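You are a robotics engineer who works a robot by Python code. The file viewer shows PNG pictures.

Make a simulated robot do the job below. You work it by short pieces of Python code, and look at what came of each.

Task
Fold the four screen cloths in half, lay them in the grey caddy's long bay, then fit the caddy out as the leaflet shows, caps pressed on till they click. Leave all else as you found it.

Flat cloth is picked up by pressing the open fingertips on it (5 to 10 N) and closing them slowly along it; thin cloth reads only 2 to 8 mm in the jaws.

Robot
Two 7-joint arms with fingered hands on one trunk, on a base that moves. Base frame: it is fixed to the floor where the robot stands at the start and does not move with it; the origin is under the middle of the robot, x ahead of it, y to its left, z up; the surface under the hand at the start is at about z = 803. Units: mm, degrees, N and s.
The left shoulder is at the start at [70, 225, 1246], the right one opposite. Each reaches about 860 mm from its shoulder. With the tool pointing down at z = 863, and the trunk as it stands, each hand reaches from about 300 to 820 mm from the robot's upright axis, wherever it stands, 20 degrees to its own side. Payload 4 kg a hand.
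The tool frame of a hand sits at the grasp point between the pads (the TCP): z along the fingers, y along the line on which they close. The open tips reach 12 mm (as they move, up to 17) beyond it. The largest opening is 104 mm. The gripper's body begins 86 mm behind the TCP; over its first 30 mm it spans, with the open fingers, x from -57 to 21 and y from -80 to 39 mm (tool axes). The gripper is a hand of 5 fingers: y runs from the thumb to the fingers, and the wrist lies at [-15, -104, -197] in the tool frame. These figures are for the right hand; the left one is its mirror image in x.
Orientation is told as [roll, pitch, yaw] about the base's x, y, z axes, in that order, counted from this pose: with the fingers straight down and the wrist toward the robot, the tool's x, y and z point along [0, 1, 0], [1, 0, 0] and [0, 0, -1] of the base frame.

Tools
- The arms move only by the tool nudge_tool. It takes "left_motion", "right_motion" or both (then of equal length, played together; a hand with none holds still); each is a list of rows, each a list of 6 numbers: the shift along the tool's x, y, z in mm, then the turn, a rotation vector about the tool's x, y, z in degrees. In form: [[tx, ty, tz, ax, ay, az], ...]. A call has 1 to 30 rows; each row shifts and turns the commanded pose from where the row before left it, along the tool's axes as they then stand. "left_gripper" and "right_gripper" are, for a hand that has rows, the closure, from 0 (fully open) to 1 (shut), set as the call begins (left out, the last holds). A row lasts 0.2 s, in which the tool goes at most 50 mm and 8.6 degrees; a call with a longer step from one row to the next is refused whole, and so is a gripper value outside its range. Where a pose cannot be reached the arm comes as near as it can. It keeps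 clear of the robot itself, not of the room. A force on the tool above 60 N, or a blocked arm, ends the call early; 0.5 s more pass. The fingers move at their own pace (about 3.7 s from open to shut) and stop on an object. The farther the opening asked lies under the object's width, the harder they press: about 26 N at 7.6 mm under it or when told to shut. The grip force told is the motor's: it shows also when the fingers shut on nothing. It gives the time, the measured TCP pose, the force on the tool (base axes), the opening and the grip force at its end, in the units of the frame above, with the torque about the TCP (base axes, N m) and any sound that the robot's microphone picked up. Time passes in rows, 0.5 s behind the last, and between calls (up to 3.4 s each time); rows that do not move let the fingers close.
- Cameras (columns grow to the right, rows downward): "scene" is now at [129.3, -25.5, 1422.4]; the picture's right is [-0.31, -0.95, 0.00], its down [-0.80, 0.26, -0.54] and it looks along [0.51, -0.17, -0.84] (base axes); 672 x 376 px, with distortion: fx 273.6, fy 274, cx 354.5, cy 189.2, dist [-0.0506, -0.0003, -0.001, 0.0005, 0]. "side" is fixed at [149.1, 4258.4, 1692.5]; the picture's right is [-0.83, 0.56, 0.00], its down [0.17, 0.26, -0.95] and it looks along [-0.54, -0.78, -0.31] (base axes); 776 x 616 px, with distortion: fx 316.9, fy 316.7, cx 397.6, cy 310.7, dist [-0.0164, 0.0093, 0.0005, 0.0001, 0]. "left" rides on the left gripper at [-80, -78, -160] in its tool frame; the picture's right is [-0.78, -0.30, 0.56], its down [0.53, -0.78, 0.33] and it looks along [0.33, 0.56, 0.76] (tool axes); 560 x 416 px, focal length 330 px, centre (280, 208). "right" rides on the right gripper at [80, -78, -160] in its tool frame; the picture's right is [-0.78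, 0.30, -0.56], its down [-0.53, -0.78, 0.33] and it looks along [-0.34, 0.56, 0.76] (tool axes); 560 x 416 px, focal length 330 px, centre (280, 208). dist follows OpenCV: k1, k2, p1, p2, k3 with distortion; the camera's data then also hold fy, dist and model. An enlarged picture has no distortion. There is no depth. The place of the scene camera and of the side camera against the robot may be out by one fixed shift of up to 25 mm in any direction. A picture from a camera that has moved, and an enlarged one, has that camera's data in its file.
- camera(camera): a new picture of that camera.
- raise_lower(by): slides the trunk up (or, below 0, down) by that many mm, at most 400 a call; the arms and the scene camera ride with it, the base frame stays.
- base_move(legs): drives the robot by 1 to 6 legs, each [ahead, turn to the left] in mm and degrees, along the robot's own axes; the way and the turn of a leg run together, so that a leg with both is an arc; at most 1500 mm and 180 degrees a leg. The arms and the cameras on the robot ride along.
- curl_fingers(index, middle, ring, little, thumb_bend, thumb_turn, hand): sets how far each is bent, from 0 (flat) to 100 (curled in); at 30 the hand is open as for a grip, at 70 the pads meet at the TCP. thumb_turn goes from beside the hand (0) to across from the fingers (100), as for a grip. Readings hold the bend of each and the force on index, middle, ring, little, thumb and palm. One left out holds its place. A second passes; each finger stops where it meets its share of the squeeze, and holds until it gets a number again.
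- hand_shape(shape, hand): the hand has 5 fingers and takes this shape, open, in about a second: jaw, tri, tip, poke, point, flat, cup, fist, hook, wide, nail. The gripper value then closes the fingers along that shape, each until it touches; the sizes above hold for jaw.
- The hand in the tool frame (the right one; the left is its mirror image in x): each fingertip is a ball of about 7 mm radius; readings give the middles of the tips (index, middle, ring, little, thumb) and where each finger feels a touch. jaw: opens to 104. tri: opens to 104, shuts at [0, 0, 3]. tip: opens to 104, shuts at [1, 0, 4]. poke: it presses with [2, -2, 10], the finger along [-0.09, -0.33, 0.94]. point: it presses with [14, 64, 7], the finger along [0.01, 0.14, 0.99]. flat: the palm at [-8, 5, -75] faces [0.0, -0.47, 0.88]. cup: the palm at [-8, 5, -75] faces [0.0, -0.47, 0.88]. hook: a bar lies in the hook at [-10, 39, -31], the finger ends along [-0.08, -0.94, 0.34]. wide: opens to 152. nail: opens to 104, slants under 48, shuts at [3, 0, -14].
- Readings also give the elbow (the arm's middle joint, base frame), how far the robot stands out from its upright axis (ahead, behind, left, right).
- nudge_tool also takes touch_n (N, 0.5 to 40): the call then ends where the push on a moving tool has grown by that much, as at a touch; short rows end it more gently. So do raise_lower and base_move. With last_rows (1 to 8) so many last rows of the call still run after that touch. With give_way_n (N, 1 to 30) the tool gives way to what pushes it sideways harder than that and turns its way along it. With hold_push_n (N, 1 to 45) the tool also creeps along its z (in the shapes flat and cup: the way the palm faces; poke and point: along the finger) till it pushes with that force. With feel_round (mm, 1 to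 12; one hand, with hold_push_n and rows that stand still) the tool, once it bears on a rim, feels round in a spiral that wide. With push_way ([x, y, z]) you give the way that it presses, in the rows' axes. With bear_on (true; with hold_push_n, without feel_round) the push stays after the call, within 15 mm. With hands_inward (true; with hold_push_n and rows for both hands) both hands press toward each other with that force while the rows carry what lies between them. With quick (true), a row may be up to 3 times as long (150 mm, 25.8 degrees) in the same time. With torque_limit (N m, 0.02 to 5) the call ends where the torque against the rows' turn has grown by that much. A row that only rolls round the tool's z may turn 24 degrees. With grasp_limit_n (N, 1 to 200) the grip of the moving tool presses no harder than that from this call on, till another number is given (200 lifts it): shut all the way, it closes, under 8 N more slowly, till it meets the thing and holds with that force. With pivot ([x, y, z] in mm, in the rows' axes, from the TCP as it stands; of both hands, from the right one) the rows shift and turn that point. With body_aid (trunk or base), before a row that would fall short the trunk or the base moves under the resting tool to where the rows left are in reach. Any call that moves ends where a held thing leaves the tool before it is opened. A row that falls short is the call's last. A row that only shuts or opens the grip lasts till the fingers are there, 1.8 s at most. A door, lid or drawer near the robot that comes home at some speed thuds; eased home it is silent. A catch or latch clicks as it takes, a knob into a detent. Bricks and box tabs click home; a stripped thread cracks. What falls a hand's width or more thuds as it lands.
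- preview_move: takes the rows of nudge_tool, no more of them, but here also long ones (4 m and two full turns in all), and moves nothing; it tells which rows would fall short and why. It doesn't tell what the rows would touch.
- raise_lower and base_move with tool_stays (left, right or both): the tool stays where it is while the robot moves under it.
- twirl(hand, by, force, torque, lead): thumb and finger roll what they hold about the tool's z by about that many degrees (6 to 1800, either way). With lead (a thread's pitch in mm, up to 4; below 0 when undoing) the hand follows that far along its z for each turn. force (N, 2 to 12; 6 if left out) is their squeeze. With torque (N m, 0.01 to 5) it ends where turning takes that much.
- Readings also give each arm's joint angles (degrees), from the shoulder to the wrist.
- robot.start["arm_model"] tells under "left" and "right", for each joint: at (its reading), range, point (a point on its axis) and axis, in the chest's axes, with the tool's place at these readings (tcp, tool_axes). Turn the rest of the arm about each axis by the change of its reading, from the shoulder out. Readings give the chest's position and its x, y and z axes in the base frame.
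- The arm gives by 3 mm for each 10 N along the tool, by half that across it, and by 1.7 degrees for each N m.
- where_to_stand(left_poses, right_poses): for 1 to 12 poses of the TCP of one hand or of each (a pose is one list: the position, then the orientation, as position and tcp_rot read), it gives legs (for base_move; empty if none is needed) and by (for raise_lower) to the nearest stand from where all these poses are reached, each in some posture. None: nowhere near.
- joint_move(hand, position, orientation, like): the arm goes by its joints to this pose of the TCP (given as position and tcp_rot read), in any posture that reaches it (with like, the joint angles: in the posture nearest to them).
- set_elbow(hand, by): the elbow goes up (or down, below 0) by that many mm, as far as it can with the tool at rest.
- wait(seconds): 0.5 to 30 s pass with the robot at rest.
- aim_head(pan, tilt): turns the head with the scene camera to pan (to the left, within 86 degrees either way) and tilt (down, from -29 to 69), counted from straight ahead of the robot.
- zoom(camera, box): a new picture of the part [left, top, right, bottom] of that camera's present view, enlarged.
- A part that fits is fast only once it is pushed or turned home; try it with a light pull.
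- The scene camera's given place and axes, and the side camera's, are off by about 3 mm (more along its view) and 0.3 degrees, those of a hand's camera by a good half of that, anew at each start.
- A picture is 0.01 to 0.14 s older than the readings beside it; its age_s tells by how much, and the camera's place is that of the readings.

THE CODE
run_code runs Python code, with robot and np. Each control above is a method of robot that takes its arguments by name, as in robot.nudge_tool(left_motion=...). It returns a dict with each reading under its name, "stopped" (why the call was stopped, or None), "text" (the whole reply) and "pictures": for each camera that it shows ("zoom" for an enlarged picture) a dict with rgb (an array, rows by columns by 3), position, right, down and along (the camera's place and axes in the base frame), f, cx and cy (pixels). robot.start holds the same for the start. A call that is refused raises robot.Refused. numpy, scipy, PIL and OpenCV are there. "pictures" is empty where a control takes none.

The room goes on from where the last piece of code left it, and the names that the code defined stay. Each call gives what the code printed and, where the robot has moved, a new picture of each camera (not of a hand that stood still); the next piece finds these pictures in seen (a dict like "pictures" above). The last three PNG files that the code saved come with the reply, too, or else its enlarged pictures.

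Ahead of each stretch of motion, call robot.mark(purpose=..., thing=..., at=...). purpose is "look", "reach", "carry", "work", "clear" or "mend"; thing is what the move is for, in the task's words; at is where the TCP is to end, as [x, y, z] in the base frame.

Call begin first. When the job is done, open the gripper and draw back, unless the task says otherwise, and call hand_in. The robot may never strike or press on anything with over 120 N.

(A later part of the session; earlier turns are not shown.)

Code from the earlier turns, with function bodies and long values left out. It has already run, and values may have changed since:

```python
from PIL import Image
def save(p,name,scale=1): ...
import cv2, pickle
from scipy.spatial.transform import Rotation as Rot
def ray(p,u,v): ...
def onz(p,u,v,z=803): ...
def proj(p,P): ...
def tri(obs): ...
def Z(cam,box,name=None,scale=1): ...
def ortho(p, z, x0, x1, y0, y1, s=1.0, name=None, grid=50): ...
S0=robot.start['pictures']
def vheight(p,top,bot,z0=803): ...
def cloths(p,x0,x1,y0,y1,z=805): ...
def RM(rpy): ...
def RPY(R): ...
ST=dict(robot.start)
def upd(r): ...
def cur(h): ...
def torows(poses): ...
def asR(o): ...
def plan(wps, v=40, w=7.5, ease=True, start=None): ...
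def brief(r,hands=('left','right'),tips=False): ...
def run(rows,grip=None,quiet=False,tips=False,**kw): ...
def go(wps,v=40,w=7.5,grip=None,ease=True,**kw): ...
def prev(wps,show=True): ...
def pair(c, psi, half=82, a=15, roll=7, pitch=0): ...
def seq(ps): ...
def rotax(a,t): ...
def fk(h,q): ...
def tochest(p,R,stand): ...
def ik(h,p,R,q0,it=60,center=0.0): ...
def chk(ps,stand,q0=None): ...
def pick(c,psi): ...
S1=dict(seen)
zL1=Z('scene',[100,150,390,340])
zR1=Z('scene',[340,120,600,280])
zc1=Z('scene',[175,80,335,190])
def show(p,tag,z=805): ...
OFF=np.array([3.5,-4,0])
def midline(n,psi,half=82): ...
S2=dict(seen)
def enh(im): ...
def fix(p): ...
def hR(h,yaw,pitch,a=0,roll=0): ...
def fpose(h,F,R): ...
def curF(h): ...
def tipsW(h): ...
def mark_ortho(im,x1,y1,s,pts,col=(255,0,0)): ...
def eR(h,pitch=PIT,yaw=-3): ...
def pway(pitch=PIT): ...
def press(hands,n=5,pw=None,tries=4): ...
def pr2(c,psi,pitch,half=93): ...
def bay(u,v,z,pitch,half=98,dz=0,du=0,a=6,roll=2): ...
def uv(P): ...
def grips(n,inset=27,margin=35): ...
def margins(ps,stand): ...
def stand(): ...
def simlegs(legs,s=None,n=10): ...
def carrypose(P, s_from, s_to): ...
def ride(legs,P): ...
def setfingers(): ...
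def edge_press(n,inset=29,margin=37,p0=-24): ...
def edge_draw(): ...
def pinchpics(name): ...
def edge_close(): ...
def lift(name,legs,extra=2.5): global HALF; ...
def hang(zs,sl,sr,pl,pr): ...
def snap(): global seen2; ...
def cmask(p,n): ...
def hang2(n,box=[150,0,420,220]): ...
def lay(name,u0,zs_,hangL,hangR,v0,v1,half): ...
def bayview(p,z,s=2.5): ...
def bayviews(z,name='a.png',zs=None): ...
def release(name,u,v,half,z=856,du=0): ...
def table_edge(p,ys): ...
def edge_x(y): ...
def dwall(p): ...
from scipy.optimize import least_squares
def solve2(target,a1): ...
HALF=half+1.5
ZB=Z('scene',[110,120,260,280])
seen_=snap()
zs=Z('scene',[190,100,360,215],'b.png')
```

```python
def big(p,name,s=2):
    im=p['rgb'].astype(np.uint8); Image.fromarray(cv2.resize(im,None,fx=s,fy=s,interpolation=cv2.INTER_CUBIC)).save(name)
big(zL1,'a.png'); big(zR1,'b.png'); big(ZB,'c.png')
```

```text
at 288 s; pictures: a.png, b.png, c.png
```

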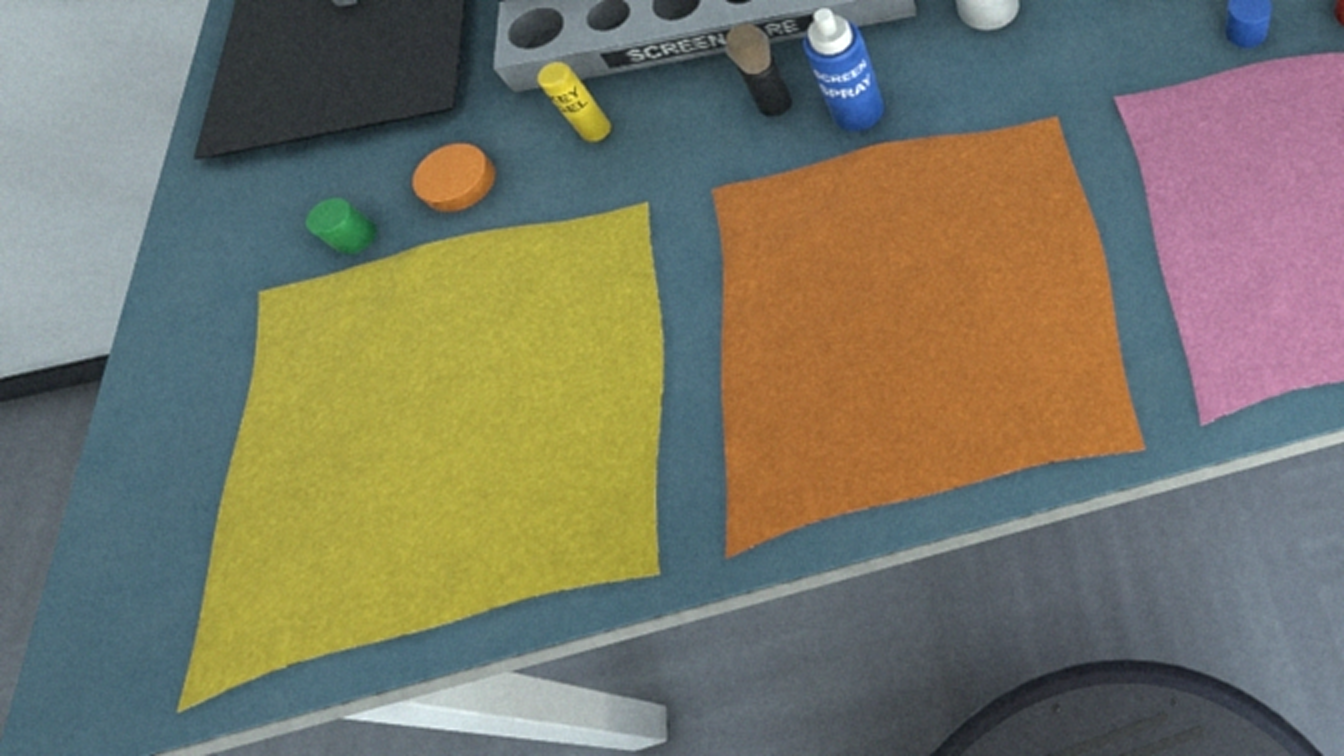

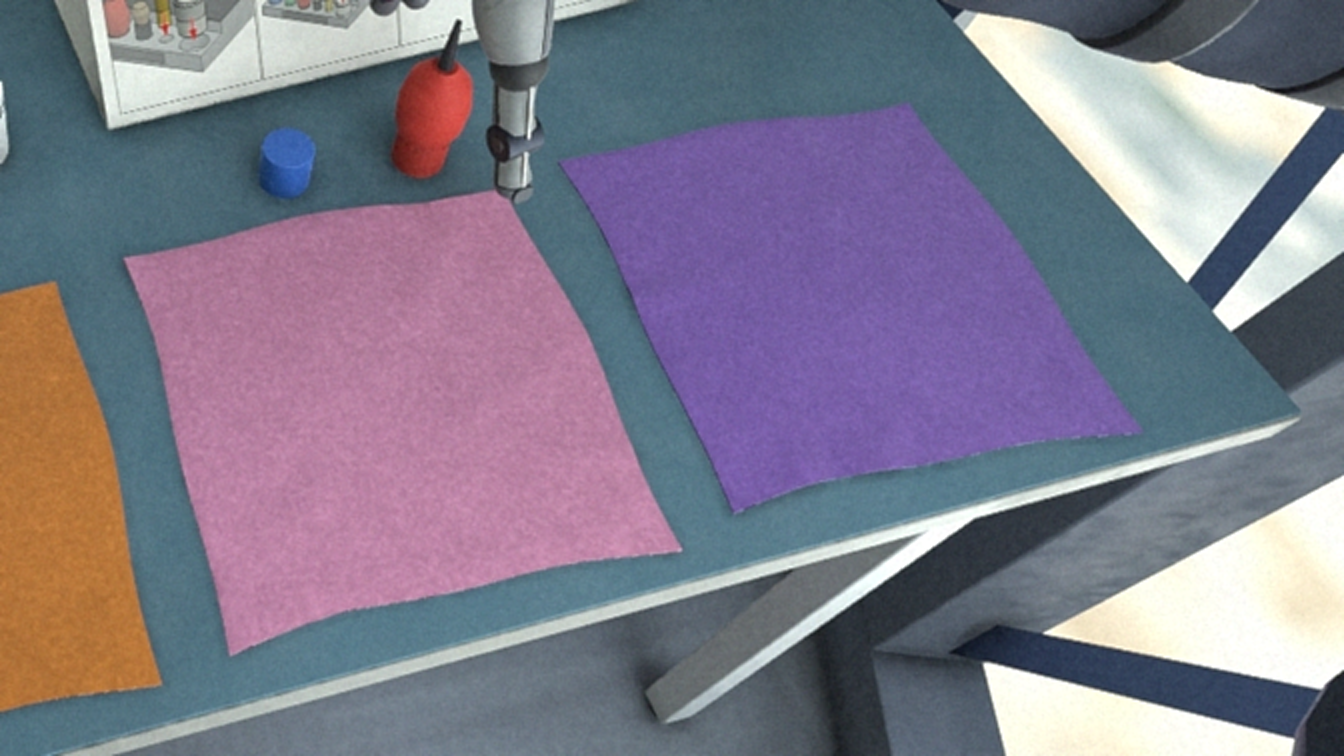

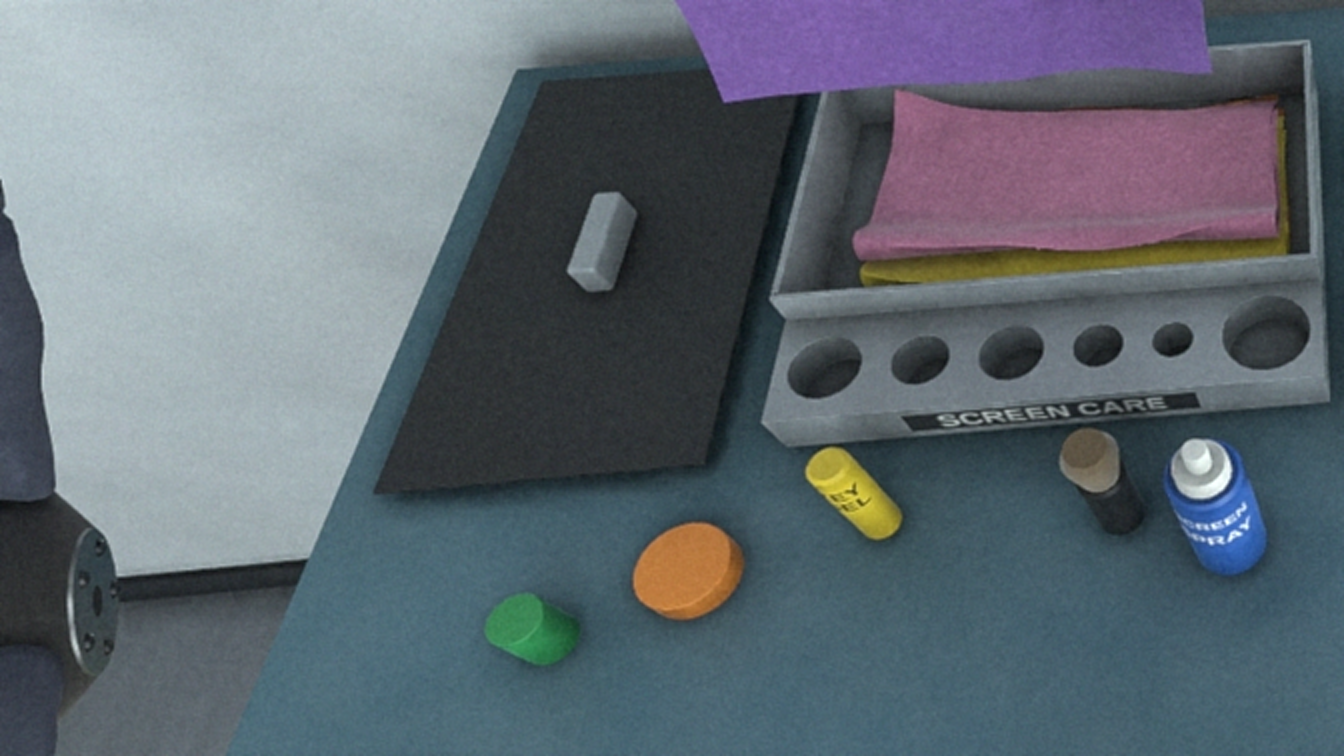

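```python
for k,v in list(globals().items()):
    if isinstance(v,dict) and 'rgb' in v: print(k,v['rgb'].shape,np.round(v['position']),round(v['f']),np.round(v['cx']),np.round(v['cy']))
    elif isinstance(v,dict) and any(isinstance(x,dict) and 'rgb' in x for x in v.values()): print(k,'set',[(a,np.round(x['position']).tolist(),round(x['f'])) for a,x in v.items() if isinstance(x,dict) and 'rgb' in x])
Z('scene',[405,65,590,150],'a.png',2)
Z('scene',[455,88,545,140],'b.png',2)
```

```text
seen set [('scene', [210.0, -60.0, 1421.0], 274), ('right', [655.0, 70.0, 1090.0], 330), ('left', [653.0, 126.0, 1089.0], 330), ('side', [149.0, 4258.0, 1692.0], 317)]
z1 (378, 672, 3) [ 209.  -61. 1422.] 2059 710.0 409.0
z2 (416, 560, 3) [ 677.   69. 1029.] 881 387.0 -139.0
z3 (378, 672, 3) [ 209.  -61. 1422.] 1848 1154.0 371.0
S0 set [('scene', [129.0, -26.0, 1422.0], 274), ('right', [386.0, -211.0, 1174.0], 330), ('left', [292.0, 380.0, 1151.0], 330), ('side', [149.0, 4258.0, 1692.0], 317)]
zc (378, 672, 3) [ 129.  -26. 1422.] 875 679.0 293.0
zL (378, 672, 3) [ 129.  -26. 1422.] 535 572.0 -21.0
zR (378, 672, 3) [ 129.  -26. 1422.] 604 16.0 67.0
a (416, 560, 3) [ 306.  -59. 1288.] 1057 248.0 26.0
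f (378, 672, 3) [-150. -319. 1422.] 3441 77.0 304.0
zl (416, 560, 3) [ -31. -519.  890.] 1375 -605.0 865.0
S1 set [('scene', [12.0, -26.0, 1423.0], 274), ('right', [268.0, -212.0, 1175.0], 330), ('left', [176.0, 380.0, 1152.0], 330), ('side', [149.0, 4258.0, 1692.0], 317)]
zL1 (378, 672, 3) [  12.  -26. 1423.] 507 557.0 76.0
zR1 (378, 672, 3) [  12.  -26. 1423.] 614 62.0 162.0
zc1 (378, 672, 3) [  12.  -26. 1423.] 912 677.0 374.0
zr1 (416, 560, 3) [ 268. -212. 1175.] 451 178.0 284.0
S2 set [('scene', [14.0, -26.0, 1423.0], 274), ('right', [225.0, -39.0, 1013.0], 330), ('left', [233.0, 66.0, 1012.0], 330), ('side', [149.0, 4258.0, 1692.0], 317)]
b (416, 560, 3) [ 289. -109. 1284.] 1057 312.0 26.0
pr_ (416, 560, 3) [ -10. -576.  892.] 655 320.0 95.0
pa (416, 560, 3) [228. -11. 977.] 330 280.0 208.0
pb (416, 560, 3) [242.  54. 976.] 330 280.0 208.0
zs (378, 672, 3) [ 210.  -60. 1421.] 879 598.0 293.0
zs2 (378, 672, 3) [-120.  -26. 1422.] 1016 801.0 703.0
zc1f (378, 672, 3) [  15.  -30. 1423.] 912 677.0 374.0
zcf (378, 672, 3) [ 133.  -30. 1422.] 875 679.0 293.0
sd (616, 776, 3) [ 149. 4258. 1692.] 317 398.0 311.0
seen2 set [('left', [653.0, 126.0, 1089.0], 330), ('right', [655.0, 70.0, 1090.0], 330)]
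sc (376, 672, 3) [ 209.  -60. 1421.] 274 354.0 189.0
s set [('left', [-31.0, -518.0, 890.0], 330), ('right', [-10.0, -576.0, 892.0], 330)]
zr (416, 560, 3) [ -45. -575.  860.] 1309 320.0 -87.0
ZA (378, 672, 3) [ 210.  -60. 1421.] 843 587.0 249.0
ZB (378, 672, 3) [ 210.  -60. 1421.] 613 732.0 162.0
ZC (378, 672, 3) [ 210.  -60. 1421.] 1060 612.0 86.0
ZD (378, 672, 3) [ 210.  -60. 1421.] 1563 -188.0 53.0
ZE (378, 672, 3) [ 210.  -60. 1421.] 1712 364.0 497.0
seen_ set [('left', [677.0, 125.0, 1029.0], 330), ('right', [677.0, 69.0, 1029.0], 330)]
at 288 s; pictures: a.png, b.png
```

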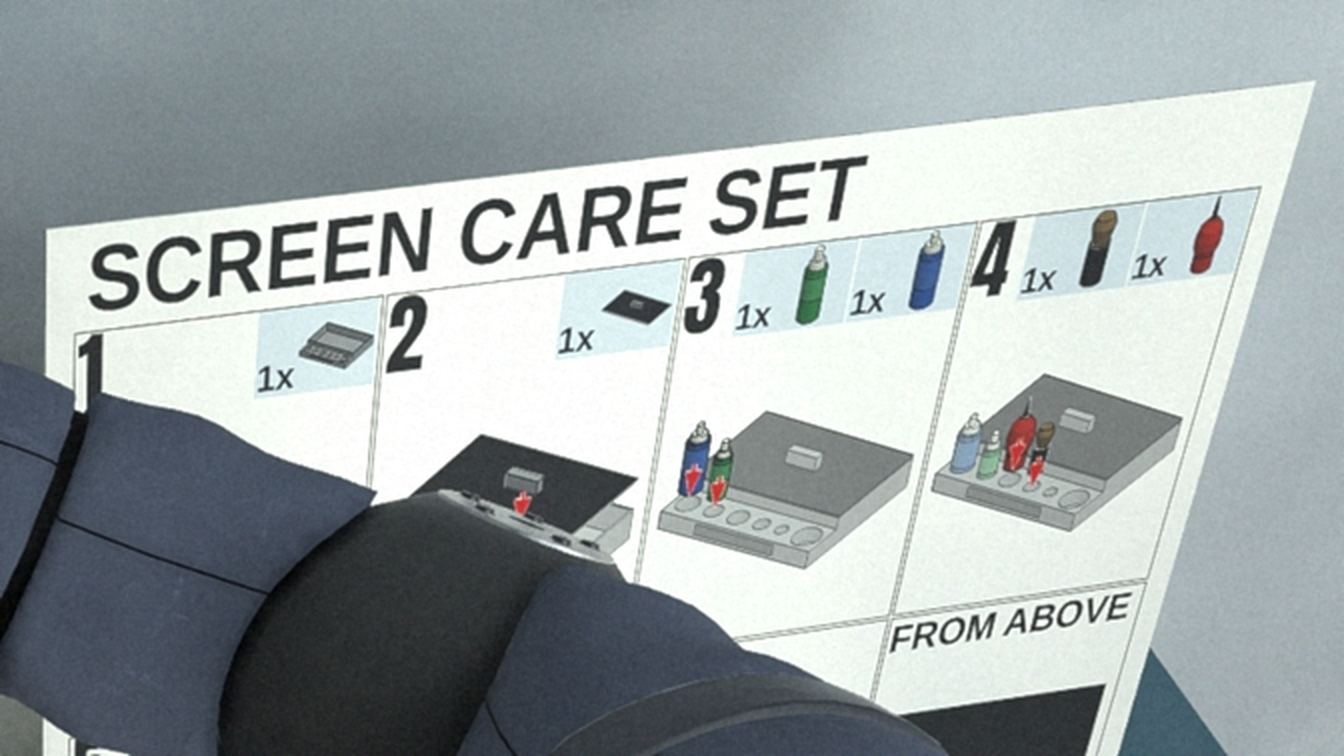

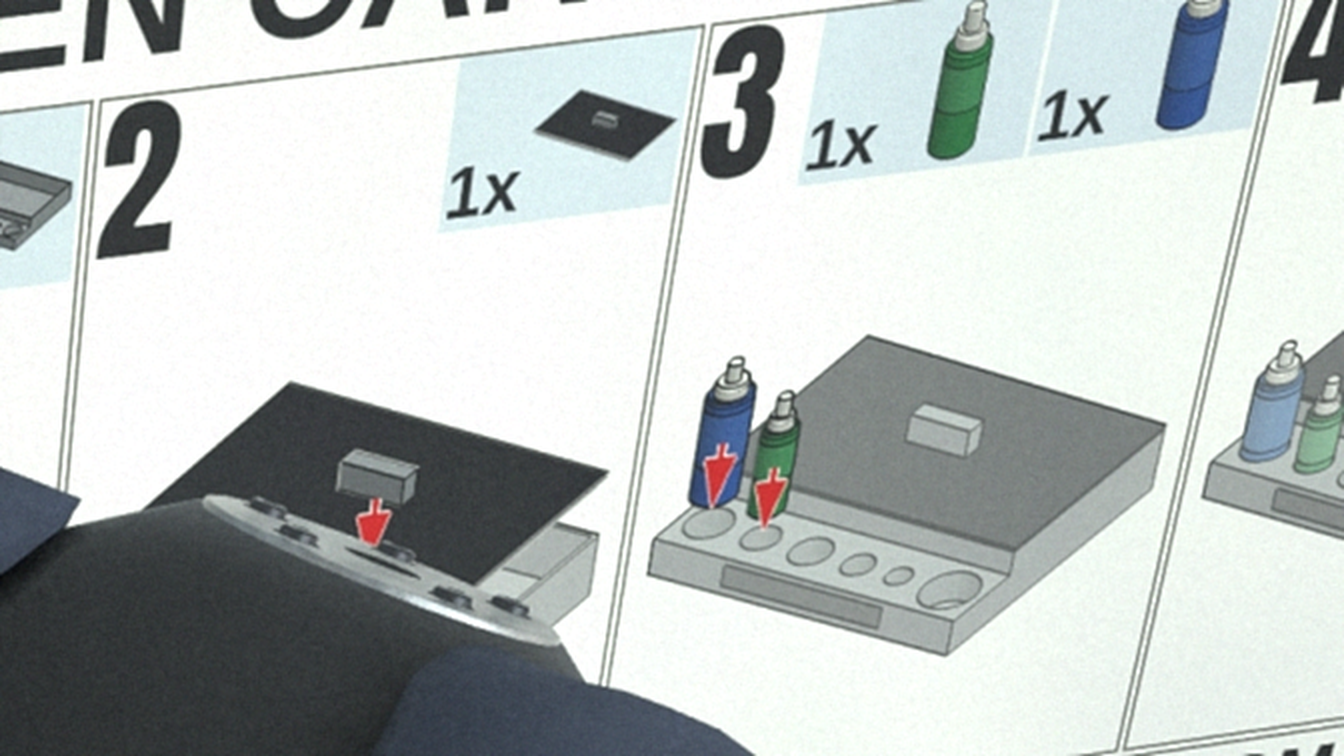

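```python
M={}
bx={'holesL':[196,170,276,215],'holesR':[254,170,334,215],'cover':[135,150,215,195],'coverN':[110,185,210,241],'capsL':[135,222,215,267],'gel':[190,205,270,250],'blue':[250,205,330,250],'jar':[306,175,386,220],'green':[300,115,380,160],'right':[410,192,490,237],'rimL':[180,120,280,176],'rimR':[255,120,355,176]}
for k,b in bx.items(): M[k]=Z('scene',b)
def sheet(ps,name,cols=2,gain=1.25):
    ims=[np.clip(p['rgb']*gain,0,255).astype(np.uint8) if isinstance(p,dict) else p for p in ps]
    H=max(i.shape[0] for i in ims); W=max(i.shape[1] for i in ims); rows=-(-len(ims)//cols); out=np.zeros((rows*H,cols*W,3),np.uint8)
    for k,i in enumerate(ims): out[k//cols*H:k//cols*H+i.shape[0],k%cols*W:k%cols*W+i.shape[1]]=i
    Image.fromarray(out).save(name)
sheet([M[k] for k in ('holesL','holesR','rimL','rimR')],'a.png'); sheet([M[k] for k in ('cover','coverN','capsL','gel')],'b.png'); sheet([M[k] for k in ('blue','jar','green','right')],'c.png')
```

```text
at 288 s; pictures: a.png, b.png, c.png
```

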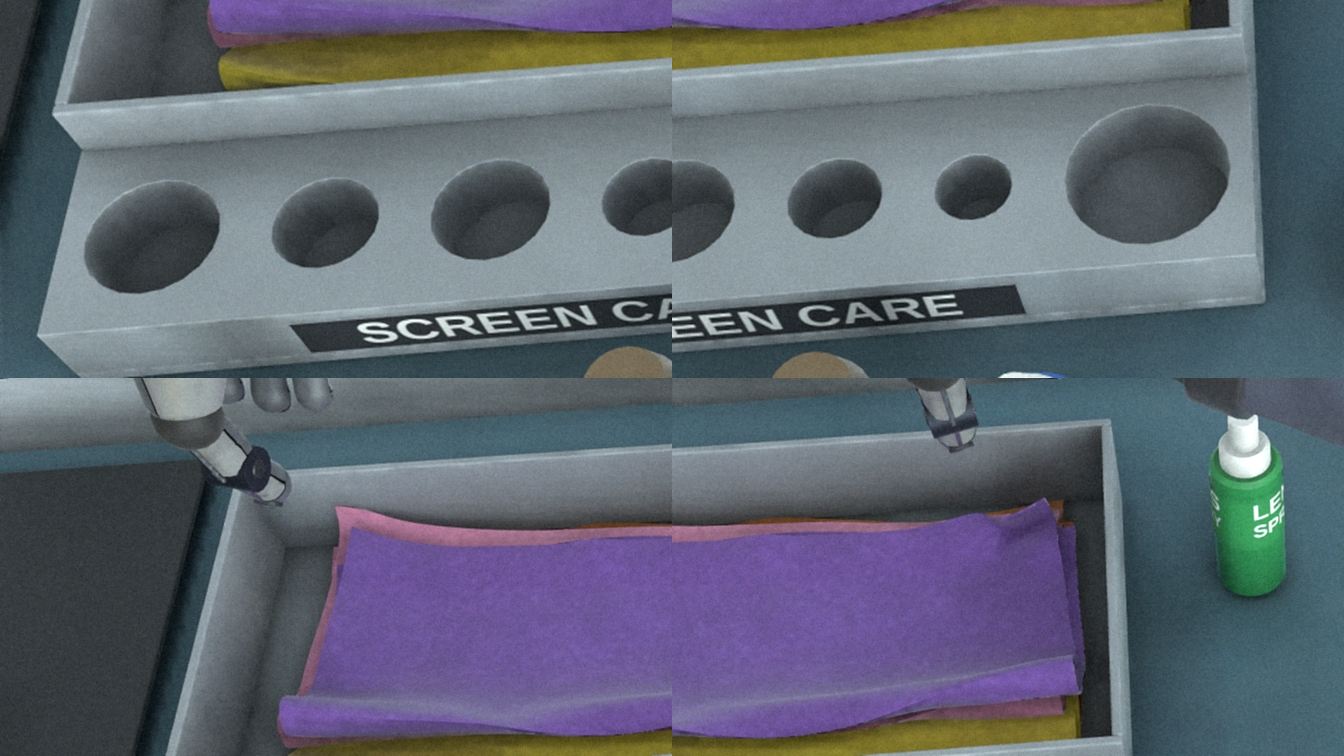

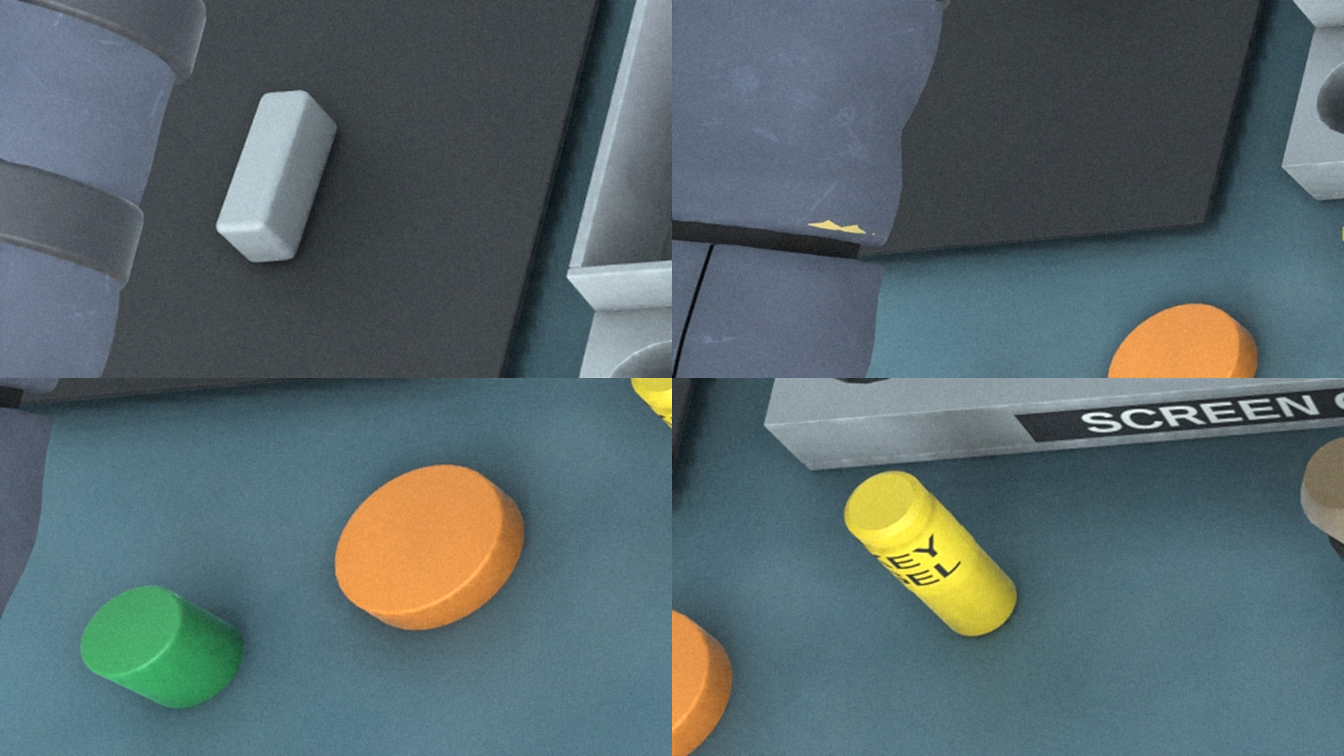

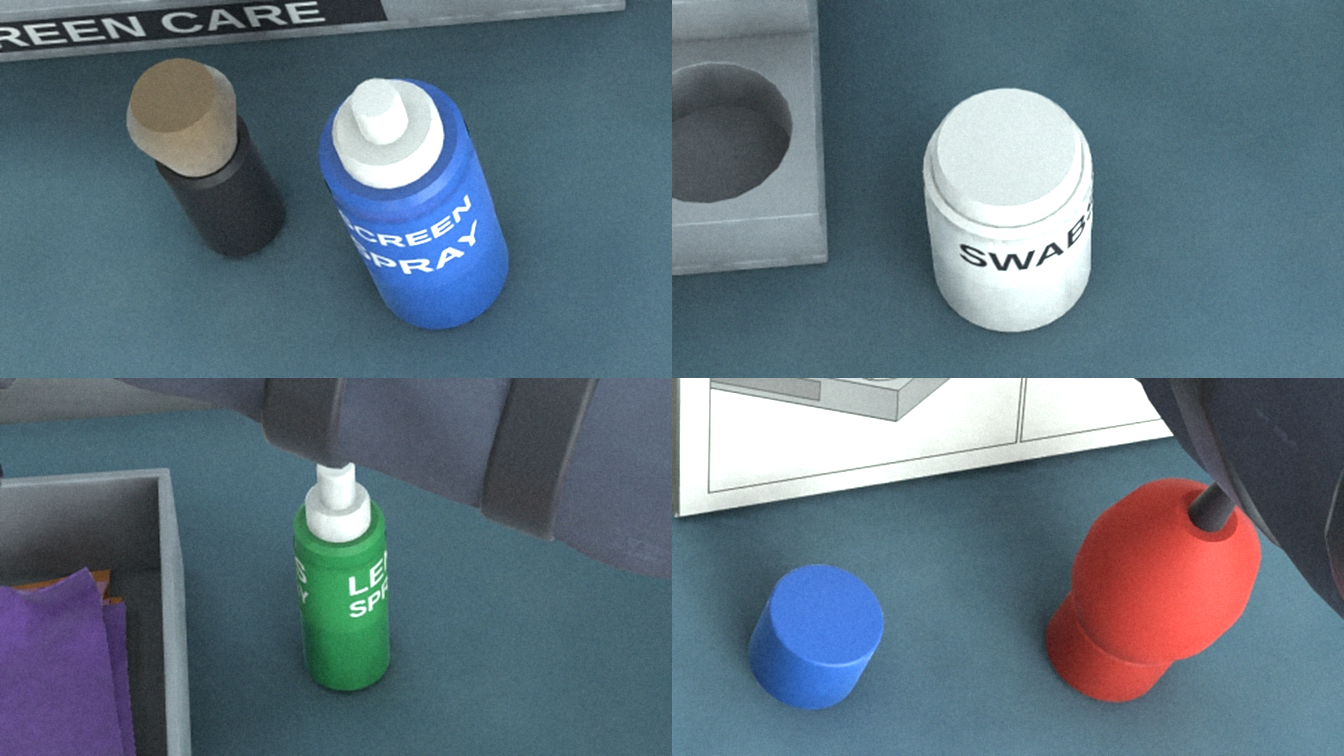

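```python
HL=snap(); HL={k:dict(v) for k,v in HL.items()}
M['hl']=Z('left',[200,220,400,370]); M['hr']=Z('right',[170,220,400,400])
sheet([M['hl'],M['hr'],S0['left'],S0['right']],'a.png',gain=1.3)
sheet([HL['left'],HL['right'],S1['left'],S2['right']],'b.png',gain=1.3)
print(ST['left_fingertips'],ST['right_fingertips'])
```

```text
[[-6.1, 21.8, 3.8], [10.2, 21.1, 4.5], [27.2, 22.0, -0.6], [42.0, 24.0, -12.2], [0.1, -23.7, 3.3]] [[5.8, 21.1, 2.9], [-11.1, 21.8, 3.7], [-27.5, 22.9, 0.1], [-42.7, 24.0, -12.3], [-0.4, -22.8, 3.3]]
at 288 s; pictures: a.png, b.png
```

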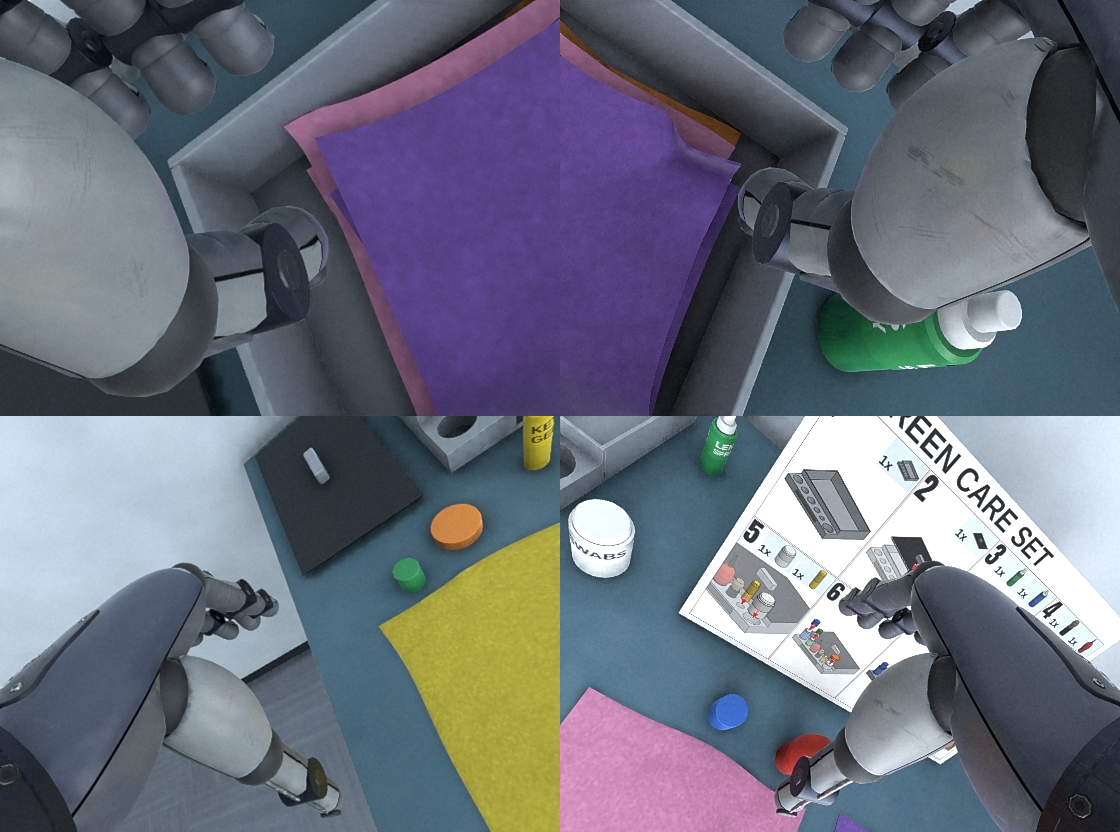

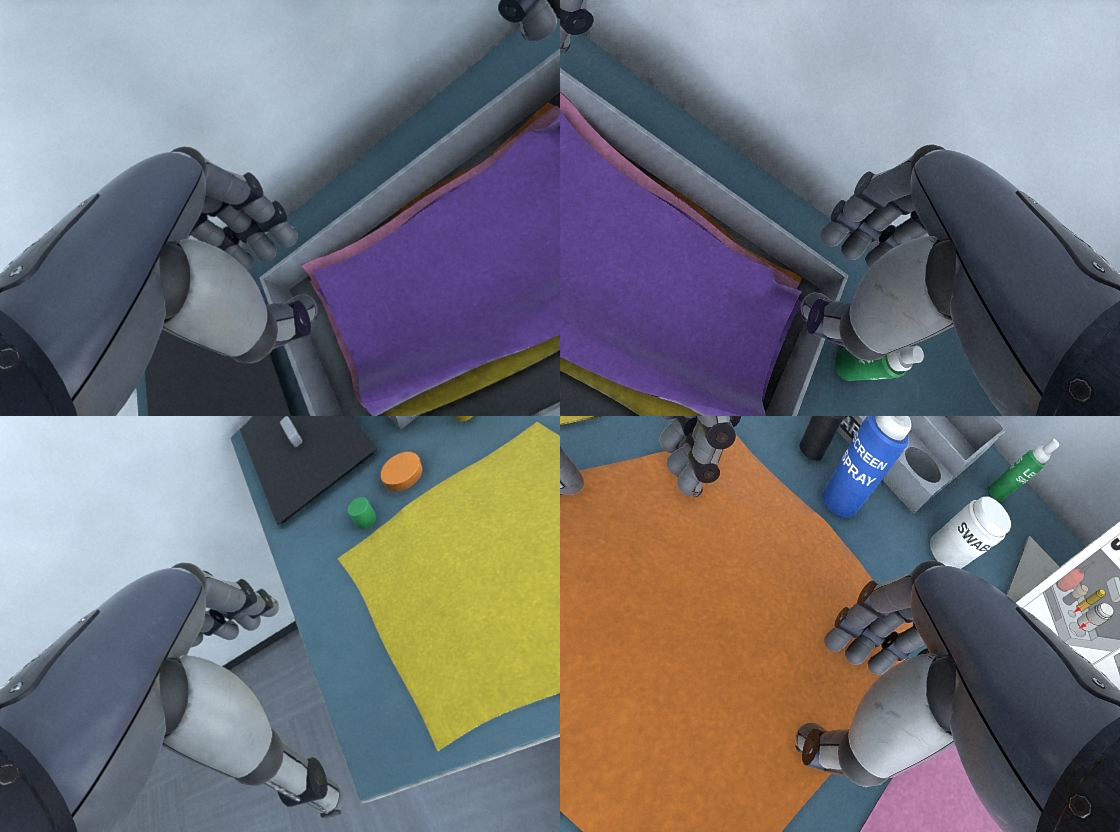

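```python
from scipy.ndimage import map_coordinates, gaussian_filter
CC={'scene':np.zeros(6),'left':np.zeros(6),'right':np.zeros(6)}
def ccam(p,kind,c=None):
    c=CC[kind] if c is None else c
    A=np.array([p['right'],p['down'],p['along']],float).T
    q=dict(p); q['position']=np.array(p['position'],float)+A@c[:3]; B=A@Rot.from_rotvec(np.radians(c[3:])).as_matrix()
    q['right'],q['down'],q['along']=B[:,0],B[:,1],B[:,2]; return q
def edgesnap(p,P,T,k=6,sig=1.0,minG=3):
    if '_g' not in p: p['_g']=np.stack([gaussian_filter(p['rgb'][...,c].astype(float),sig) for c in range(3)])
    q=proj(p,P); t=proj(p,P+0.5*T)-q; t/=np.linalg.norm(t,axis=1)[:,None]; n=np.stack([-t[:,1],t[:,0]],1)
    s=np.arange(-k-1,k+1.01,0.5); G=0
    for o in (-2,-1,0,1,2):
        xy=q[:,None,:]+n[:,None,:]*s[None,:,None]+t[:,None,:]*o
        v=np.stack([map_coordinates(p['_g'][c],[xy[...,1],xy[...,0]],order=1,mode='nearest') for c in range(3)])
        G=G+(v[:,:,2:]-v[:,:,:-2])/5
    G=np.linalg.norm(G,axis=0); s=s[1:-1]; i=np.clip(np.argmax(G*(1-0.3*(s/k)**2),1),1,len(s)-2); j=np.arange(len(q))
    a,b,c=G[j,i-1],G[j,i],G[j,i+1]; d=s[i]+0.5*np.clip(0.5*(a-c)/(a-2*b+c-1e-9),-1,1)
    H,W=p['rgb'].shape[:2]; ok=(b>minG)&(q[:,0]>k)&(q[:,0]<W-k)&(q[:,1]>k)&(q[:,1]<H-k)&(np.abs(d)<k-0.3)
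    return q+n*d[:,None],n,ok
def seg(a,b,n=20,t0=0.06,t1=0.94):
    a,b=np.array(a,float),np.array(b,float); t=np.linspace(t0,t1,n)[:,None]; return a+(b-a)*t,np.tile((b-a)/np.linalg.norm(b-a),(n,1))
def arc(c,r,a0=0,a1=360,n=30):
    a=np.radians(np.linspace(a0,a1,n)); return np.array(c,float)+r*np.stack([np.cos(a),np.sin(a),0*a],1),np.stack([-np.sin(a),np.cos(a),0*a],1)
def cat(L): return np.vstack([l[0] for l in L]),np.vstack([l[1] for l in L])
def efit(views,x0,prior,ks=(8,5,3),show=None,fs=0.7):
    # views: list of (fn(x)->picture, fn(x)->(P,T), px scale)
    x=np.array(x0,float)
    for k in ks:
        tg=[]
        for fp,fm,sc in views:
            p=fp(x); P,T=fm(x); tg.append(edgesnap(p,P,T,k=max(2,k*sc)))
        def res(x):
            o=[((proj(fp(x),fm(x)[0])-t)*n).sum(1)[ok]/max(sc,0.6) for (fp,fm,sc),(t,n,ok) in zip(views,tg)]
            return np.concatenate(o+[prior(x)])
        r=least_squares(res,x,loss='soft_l1',f_scale=fs); x=r.x
    ims=[]
    for (fp,fm,sc),(t,n,ok) in zip(views,tg):
        p=fp(x); q=proj(p,fm(x)[0]); e=((q-t)*n).sum(1)[ok]; im=np.ascontiguousarray(np.clip(p['rgb']*1.2,0,255).astype(np.uint8))
        for (a,b),o in zip(q,ok):
            if abs(a)<5e3 and abs(b)<5e3: cv2.circle(im,(int(round(a*4)),int(round(b*4))),4,(255,0,0) if o else (255,255,0),-1,cv2.LINE_AA,2)
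        ims.append(im)
        if show: print(ok.sum(),'med %.2f'%(np.median(np.abs(e)) if len(e) else -1),end=' | ')
    if show: print(); sheet(ims,show,cols=3 if len(ims)>4 else 2)
    return x
# first guesses from corner picks
for nm,p,q,z in [('P2',M['rimR'],(439,42),854),('P3',M['holesL'],(53,109),854),('P4',M['holesR'],(570,36),854),('P5',M['holesL'],(38,335),831),('P6',M['holesR'],(586,255),831),('P7',M['gel'],(140,92),803),('P8',M['holesR'],(592,301),803)]:
    X=onz(fix(p),*q,z); print(nm,X.round(1),uv(X))
for nm,p,q in [('P1',M['hl'],(168,161)),('P2',M['hr'],(287,131))]: X=onz(p,*q,854); print(nm,X.round(1),uv(X))
for p,q in [('holesL',(152,236)),('holesL',(325,222)),('holesL',(490,208)),('holesR',(163,198)),('holesR',(301,186)),('holesR',(475,174))]:
    X=onz(fix(M[p]),*q,831); print(X.round(1),uv(X))
```

```text
P2 [804.7 -59.3 854. ] [  85.4 -151.7]
P3 [653.5 256.6 854. ] [-87.4 152.9]
P4 [631.1 -47.5 854. ] [ -88.5 -152.1]
P5 [587.2 262.4 831. ] [-153.9  154.1]
P6 [566.6 -43.8 831. ] [-153.2 -152.8]
P7 [586.  261.1 803. ] [-155.   152.6]
P8 [566.6 -43.  803. ] [-153.2 -152.1]
P1 [821.8 243.7 854. ] [ 81.4 151.8]
P2 [801.3 -57.8 854. ] [  82.  -150.4]
[617.4 232.8 831. ] [-121.7  126.6]
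[614.1 180.5 831. ] [-121.4   74.2]
[611.1 130.2 831. ] [-120.9   23.8]
[607.2  81.5 831. ] [-121.3  -25. ]
[604.9  39.8 831. ] [-120.8  -66.8]
[600.7 -13.  831. ] [-121.2 -119.8]
at 288 s; pictures: none, as the robot has not moved
```

```python
A0=np.array([M['holesL']['right'],M['holesL']['down'],M['holesL']['along']]).T
c_sc0=np.concatenate([A0.T@OFF,[0,0,0]])
# x: 0 cx,1 cy,2 yaw,3 W,4 ub,5 uf,6 u0,7 zr,8 zb,9 uh,10-15 v,16-21 r,22 wall, 23-28 scene,29-34 left,35-40 right
x0=np.concatenate([[730,98,-4,152.5,84,-88,-154,855,831,-121.2],[126.6,74.2,23.8,-25,-66.8,-119.8],[20.5,16.5,19,15,12,25.5],[3],c_sc0,np.zeros(12)])
def CW(x,u,v,z):
    a=np.radians(x[2]); return np.array([x[0]+u*np.cos(a)-v*np.sin(a),x[1]+u*np.sin(a)+v*np.cos(a),z])
def cedges(x,names):
    W,ub,uf,u0,zr,zb,w=x[3],x[4],x[5],x[6],x[7],x[8],x[22]; C=lambda *a: CW(x,*a); L=[]
    for n in names:
        t=(0.06,0.94)
        if isinstance(n,tuple): n,*t=n
        D={'far':((ub,W,zr),(ub,-W,zr)),'left':((uf,W,zr),(ub,W,zr)),'right':((uf,-W,zr),(ub,-W,zr)),'frontin':((uf+w,W,zr),(uf+w,-W,zr)),
           'bfront':((u0,W,803),(u0,-W,803)),'bleft':((u0,W,zb),(uf,W,zb)),'vleft':((u0,W,803),(u0,W,zb)),'vleft2':((uf,W,zb),(uf,W,zr)),'bright':((u0,-W,803),(ub,-W,803)),'vright':((ub,-W,803),(ub,-W,zr)),'tright':((u0,-W,zb),(uf,-W,zb))}
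        if n[0]=='h': i=int(n[1]); L.append(arc(C(x[9],x[10+i],zb),x[16+i],0,348,30))
        else: L.append(seg(C(*D[n][0]),C(*D[n][1]),8 if n[0]=='v' else 24,*t))
    return cat(L)
IX={'scene':slice(23,29),'left':slice(29,35),'right':slice(35,41)}
def V(p,kind,names,sc=1):
    edgesnap(p,np.array([[700,0,800.]]),np.array([[1.,0,0]]))
    return (lambda x: ccam(p,kind,x[IX[kind]]),lambda x: cedges(x,names),sc)
views=[V(M['holesL'],'scene',['h0','h1','h2','bleft','vleft','vleft2','left','frontin']),V(M['holesR'],'scene',['h3','h4','h5',('bfront',0.75,0.97),('frontin',0.5,0.9)]),
 V(M['rimL'],'scene',[('far',0.15,0.9),('left',0.05,0.8)]),V(M['rimR'],'scene',[('far',0.3,0.72),('far',0.88,0.98)]),V(M['gel'],'scene',[('bfront',0.03,0.45),'vleft']),
 V(zc1,'scene',['far','left','bleft',('bfront',0.25,0.45),('bfront',0.85,0.97),'h0','h1','h2','h4','h5'],0.7),
 V(M['hl'],'left',[('far',0.01,0.5),('left',0.86,0.99),('left',0.3,0.58)]),V(M['hr'],'right',[('far',0.6,0.99),('right',0.86,0.99),('right',0.2,0.65)]),
 V(HL['left'],'left',[('far',0.05,0.95),('left',0.1,0.55)],0.5),V(HL['right'],'right',[('far',0.05,0.95),('right',0.1,0.6)],0.5),
 V(S0['left'],'left',['h0','bleft',('bfront',0.02,0.2)],0.5),V(S2['right'],'right',['h5',('bright',0.02,0.9),('bfront',0.88,0.98)],0.5)]
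def prior(x): return np.concatenate([(x[23:26]-c_sc0[:3])/6,x[26:29]/0.3,x[29:32]/1.7,x[32:35]/0.17,x[35:38]/1.7,x[38:41]/0.17,[(x[4]-x0[4])*0+(x[4]+x[5])/0.05,(x[22]-3)/0.3]])*3
x0[0]-=2; x0[4]+=2; x0[5]+=2; x0[6]+=2; x0[9]+=2
XC=efit(views,x0,prior,ks=(10,6,3),show='a.png')
np.set_printoptions(precision=2,suppress=True,linewidth=170)
print(XC[:10],'\n',XC[10:16],XC[16:23],'\n',XC[23:29],c_sc0,XC[29:35],XC[35:41])
```

```text
149 med 0.20 | 138 med 0.19 | 36 med 0.11 | 43 med 0.07 | 32 med 0.13 | 270 med 0.12 | 43 med 0.13 | 54 med 0.15 | 36 med 0.21 | 35 med 0.07 | 65 med 0.09 | 78 med 0.25 | 
[ 725.25  101.67   -3.62  151.95   86.76  -86.76 -153.38  852.77  832.52 -121.61] 
 [ 123.88   71.71   21.55  -26.69  -68.38 -121.19] [19.84 15.87 17.89 13.98 11.42 24.79  3.06] 
 [ 4.02 -2.03  3.3  -0.13 -0.19 -0.16] [ 3.39 -3.44  2.22  0.    0.    0.  ] [-0.74  2.15  0.09 -0.28 -0.07  0.31] [-2.75 -0.38  0.3   0.02 -0.01  0.04]
at 288 s; pictures: none, as the robot has not moved
```

```python
im=Image.open('a.png'); print(im.size); import os; print(os.getcwd(), os.path.getsize('a.png'))
w,h=im.size; im.crop((0,0,w,h//2)).save('b.png'); im.crop((0,h//2,w,h)).save('c.png')
```

```text
(2016, 1664)
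/workdir/runs/start0 4237015
at 288 s; pictures: none, as the robot has not moved
```

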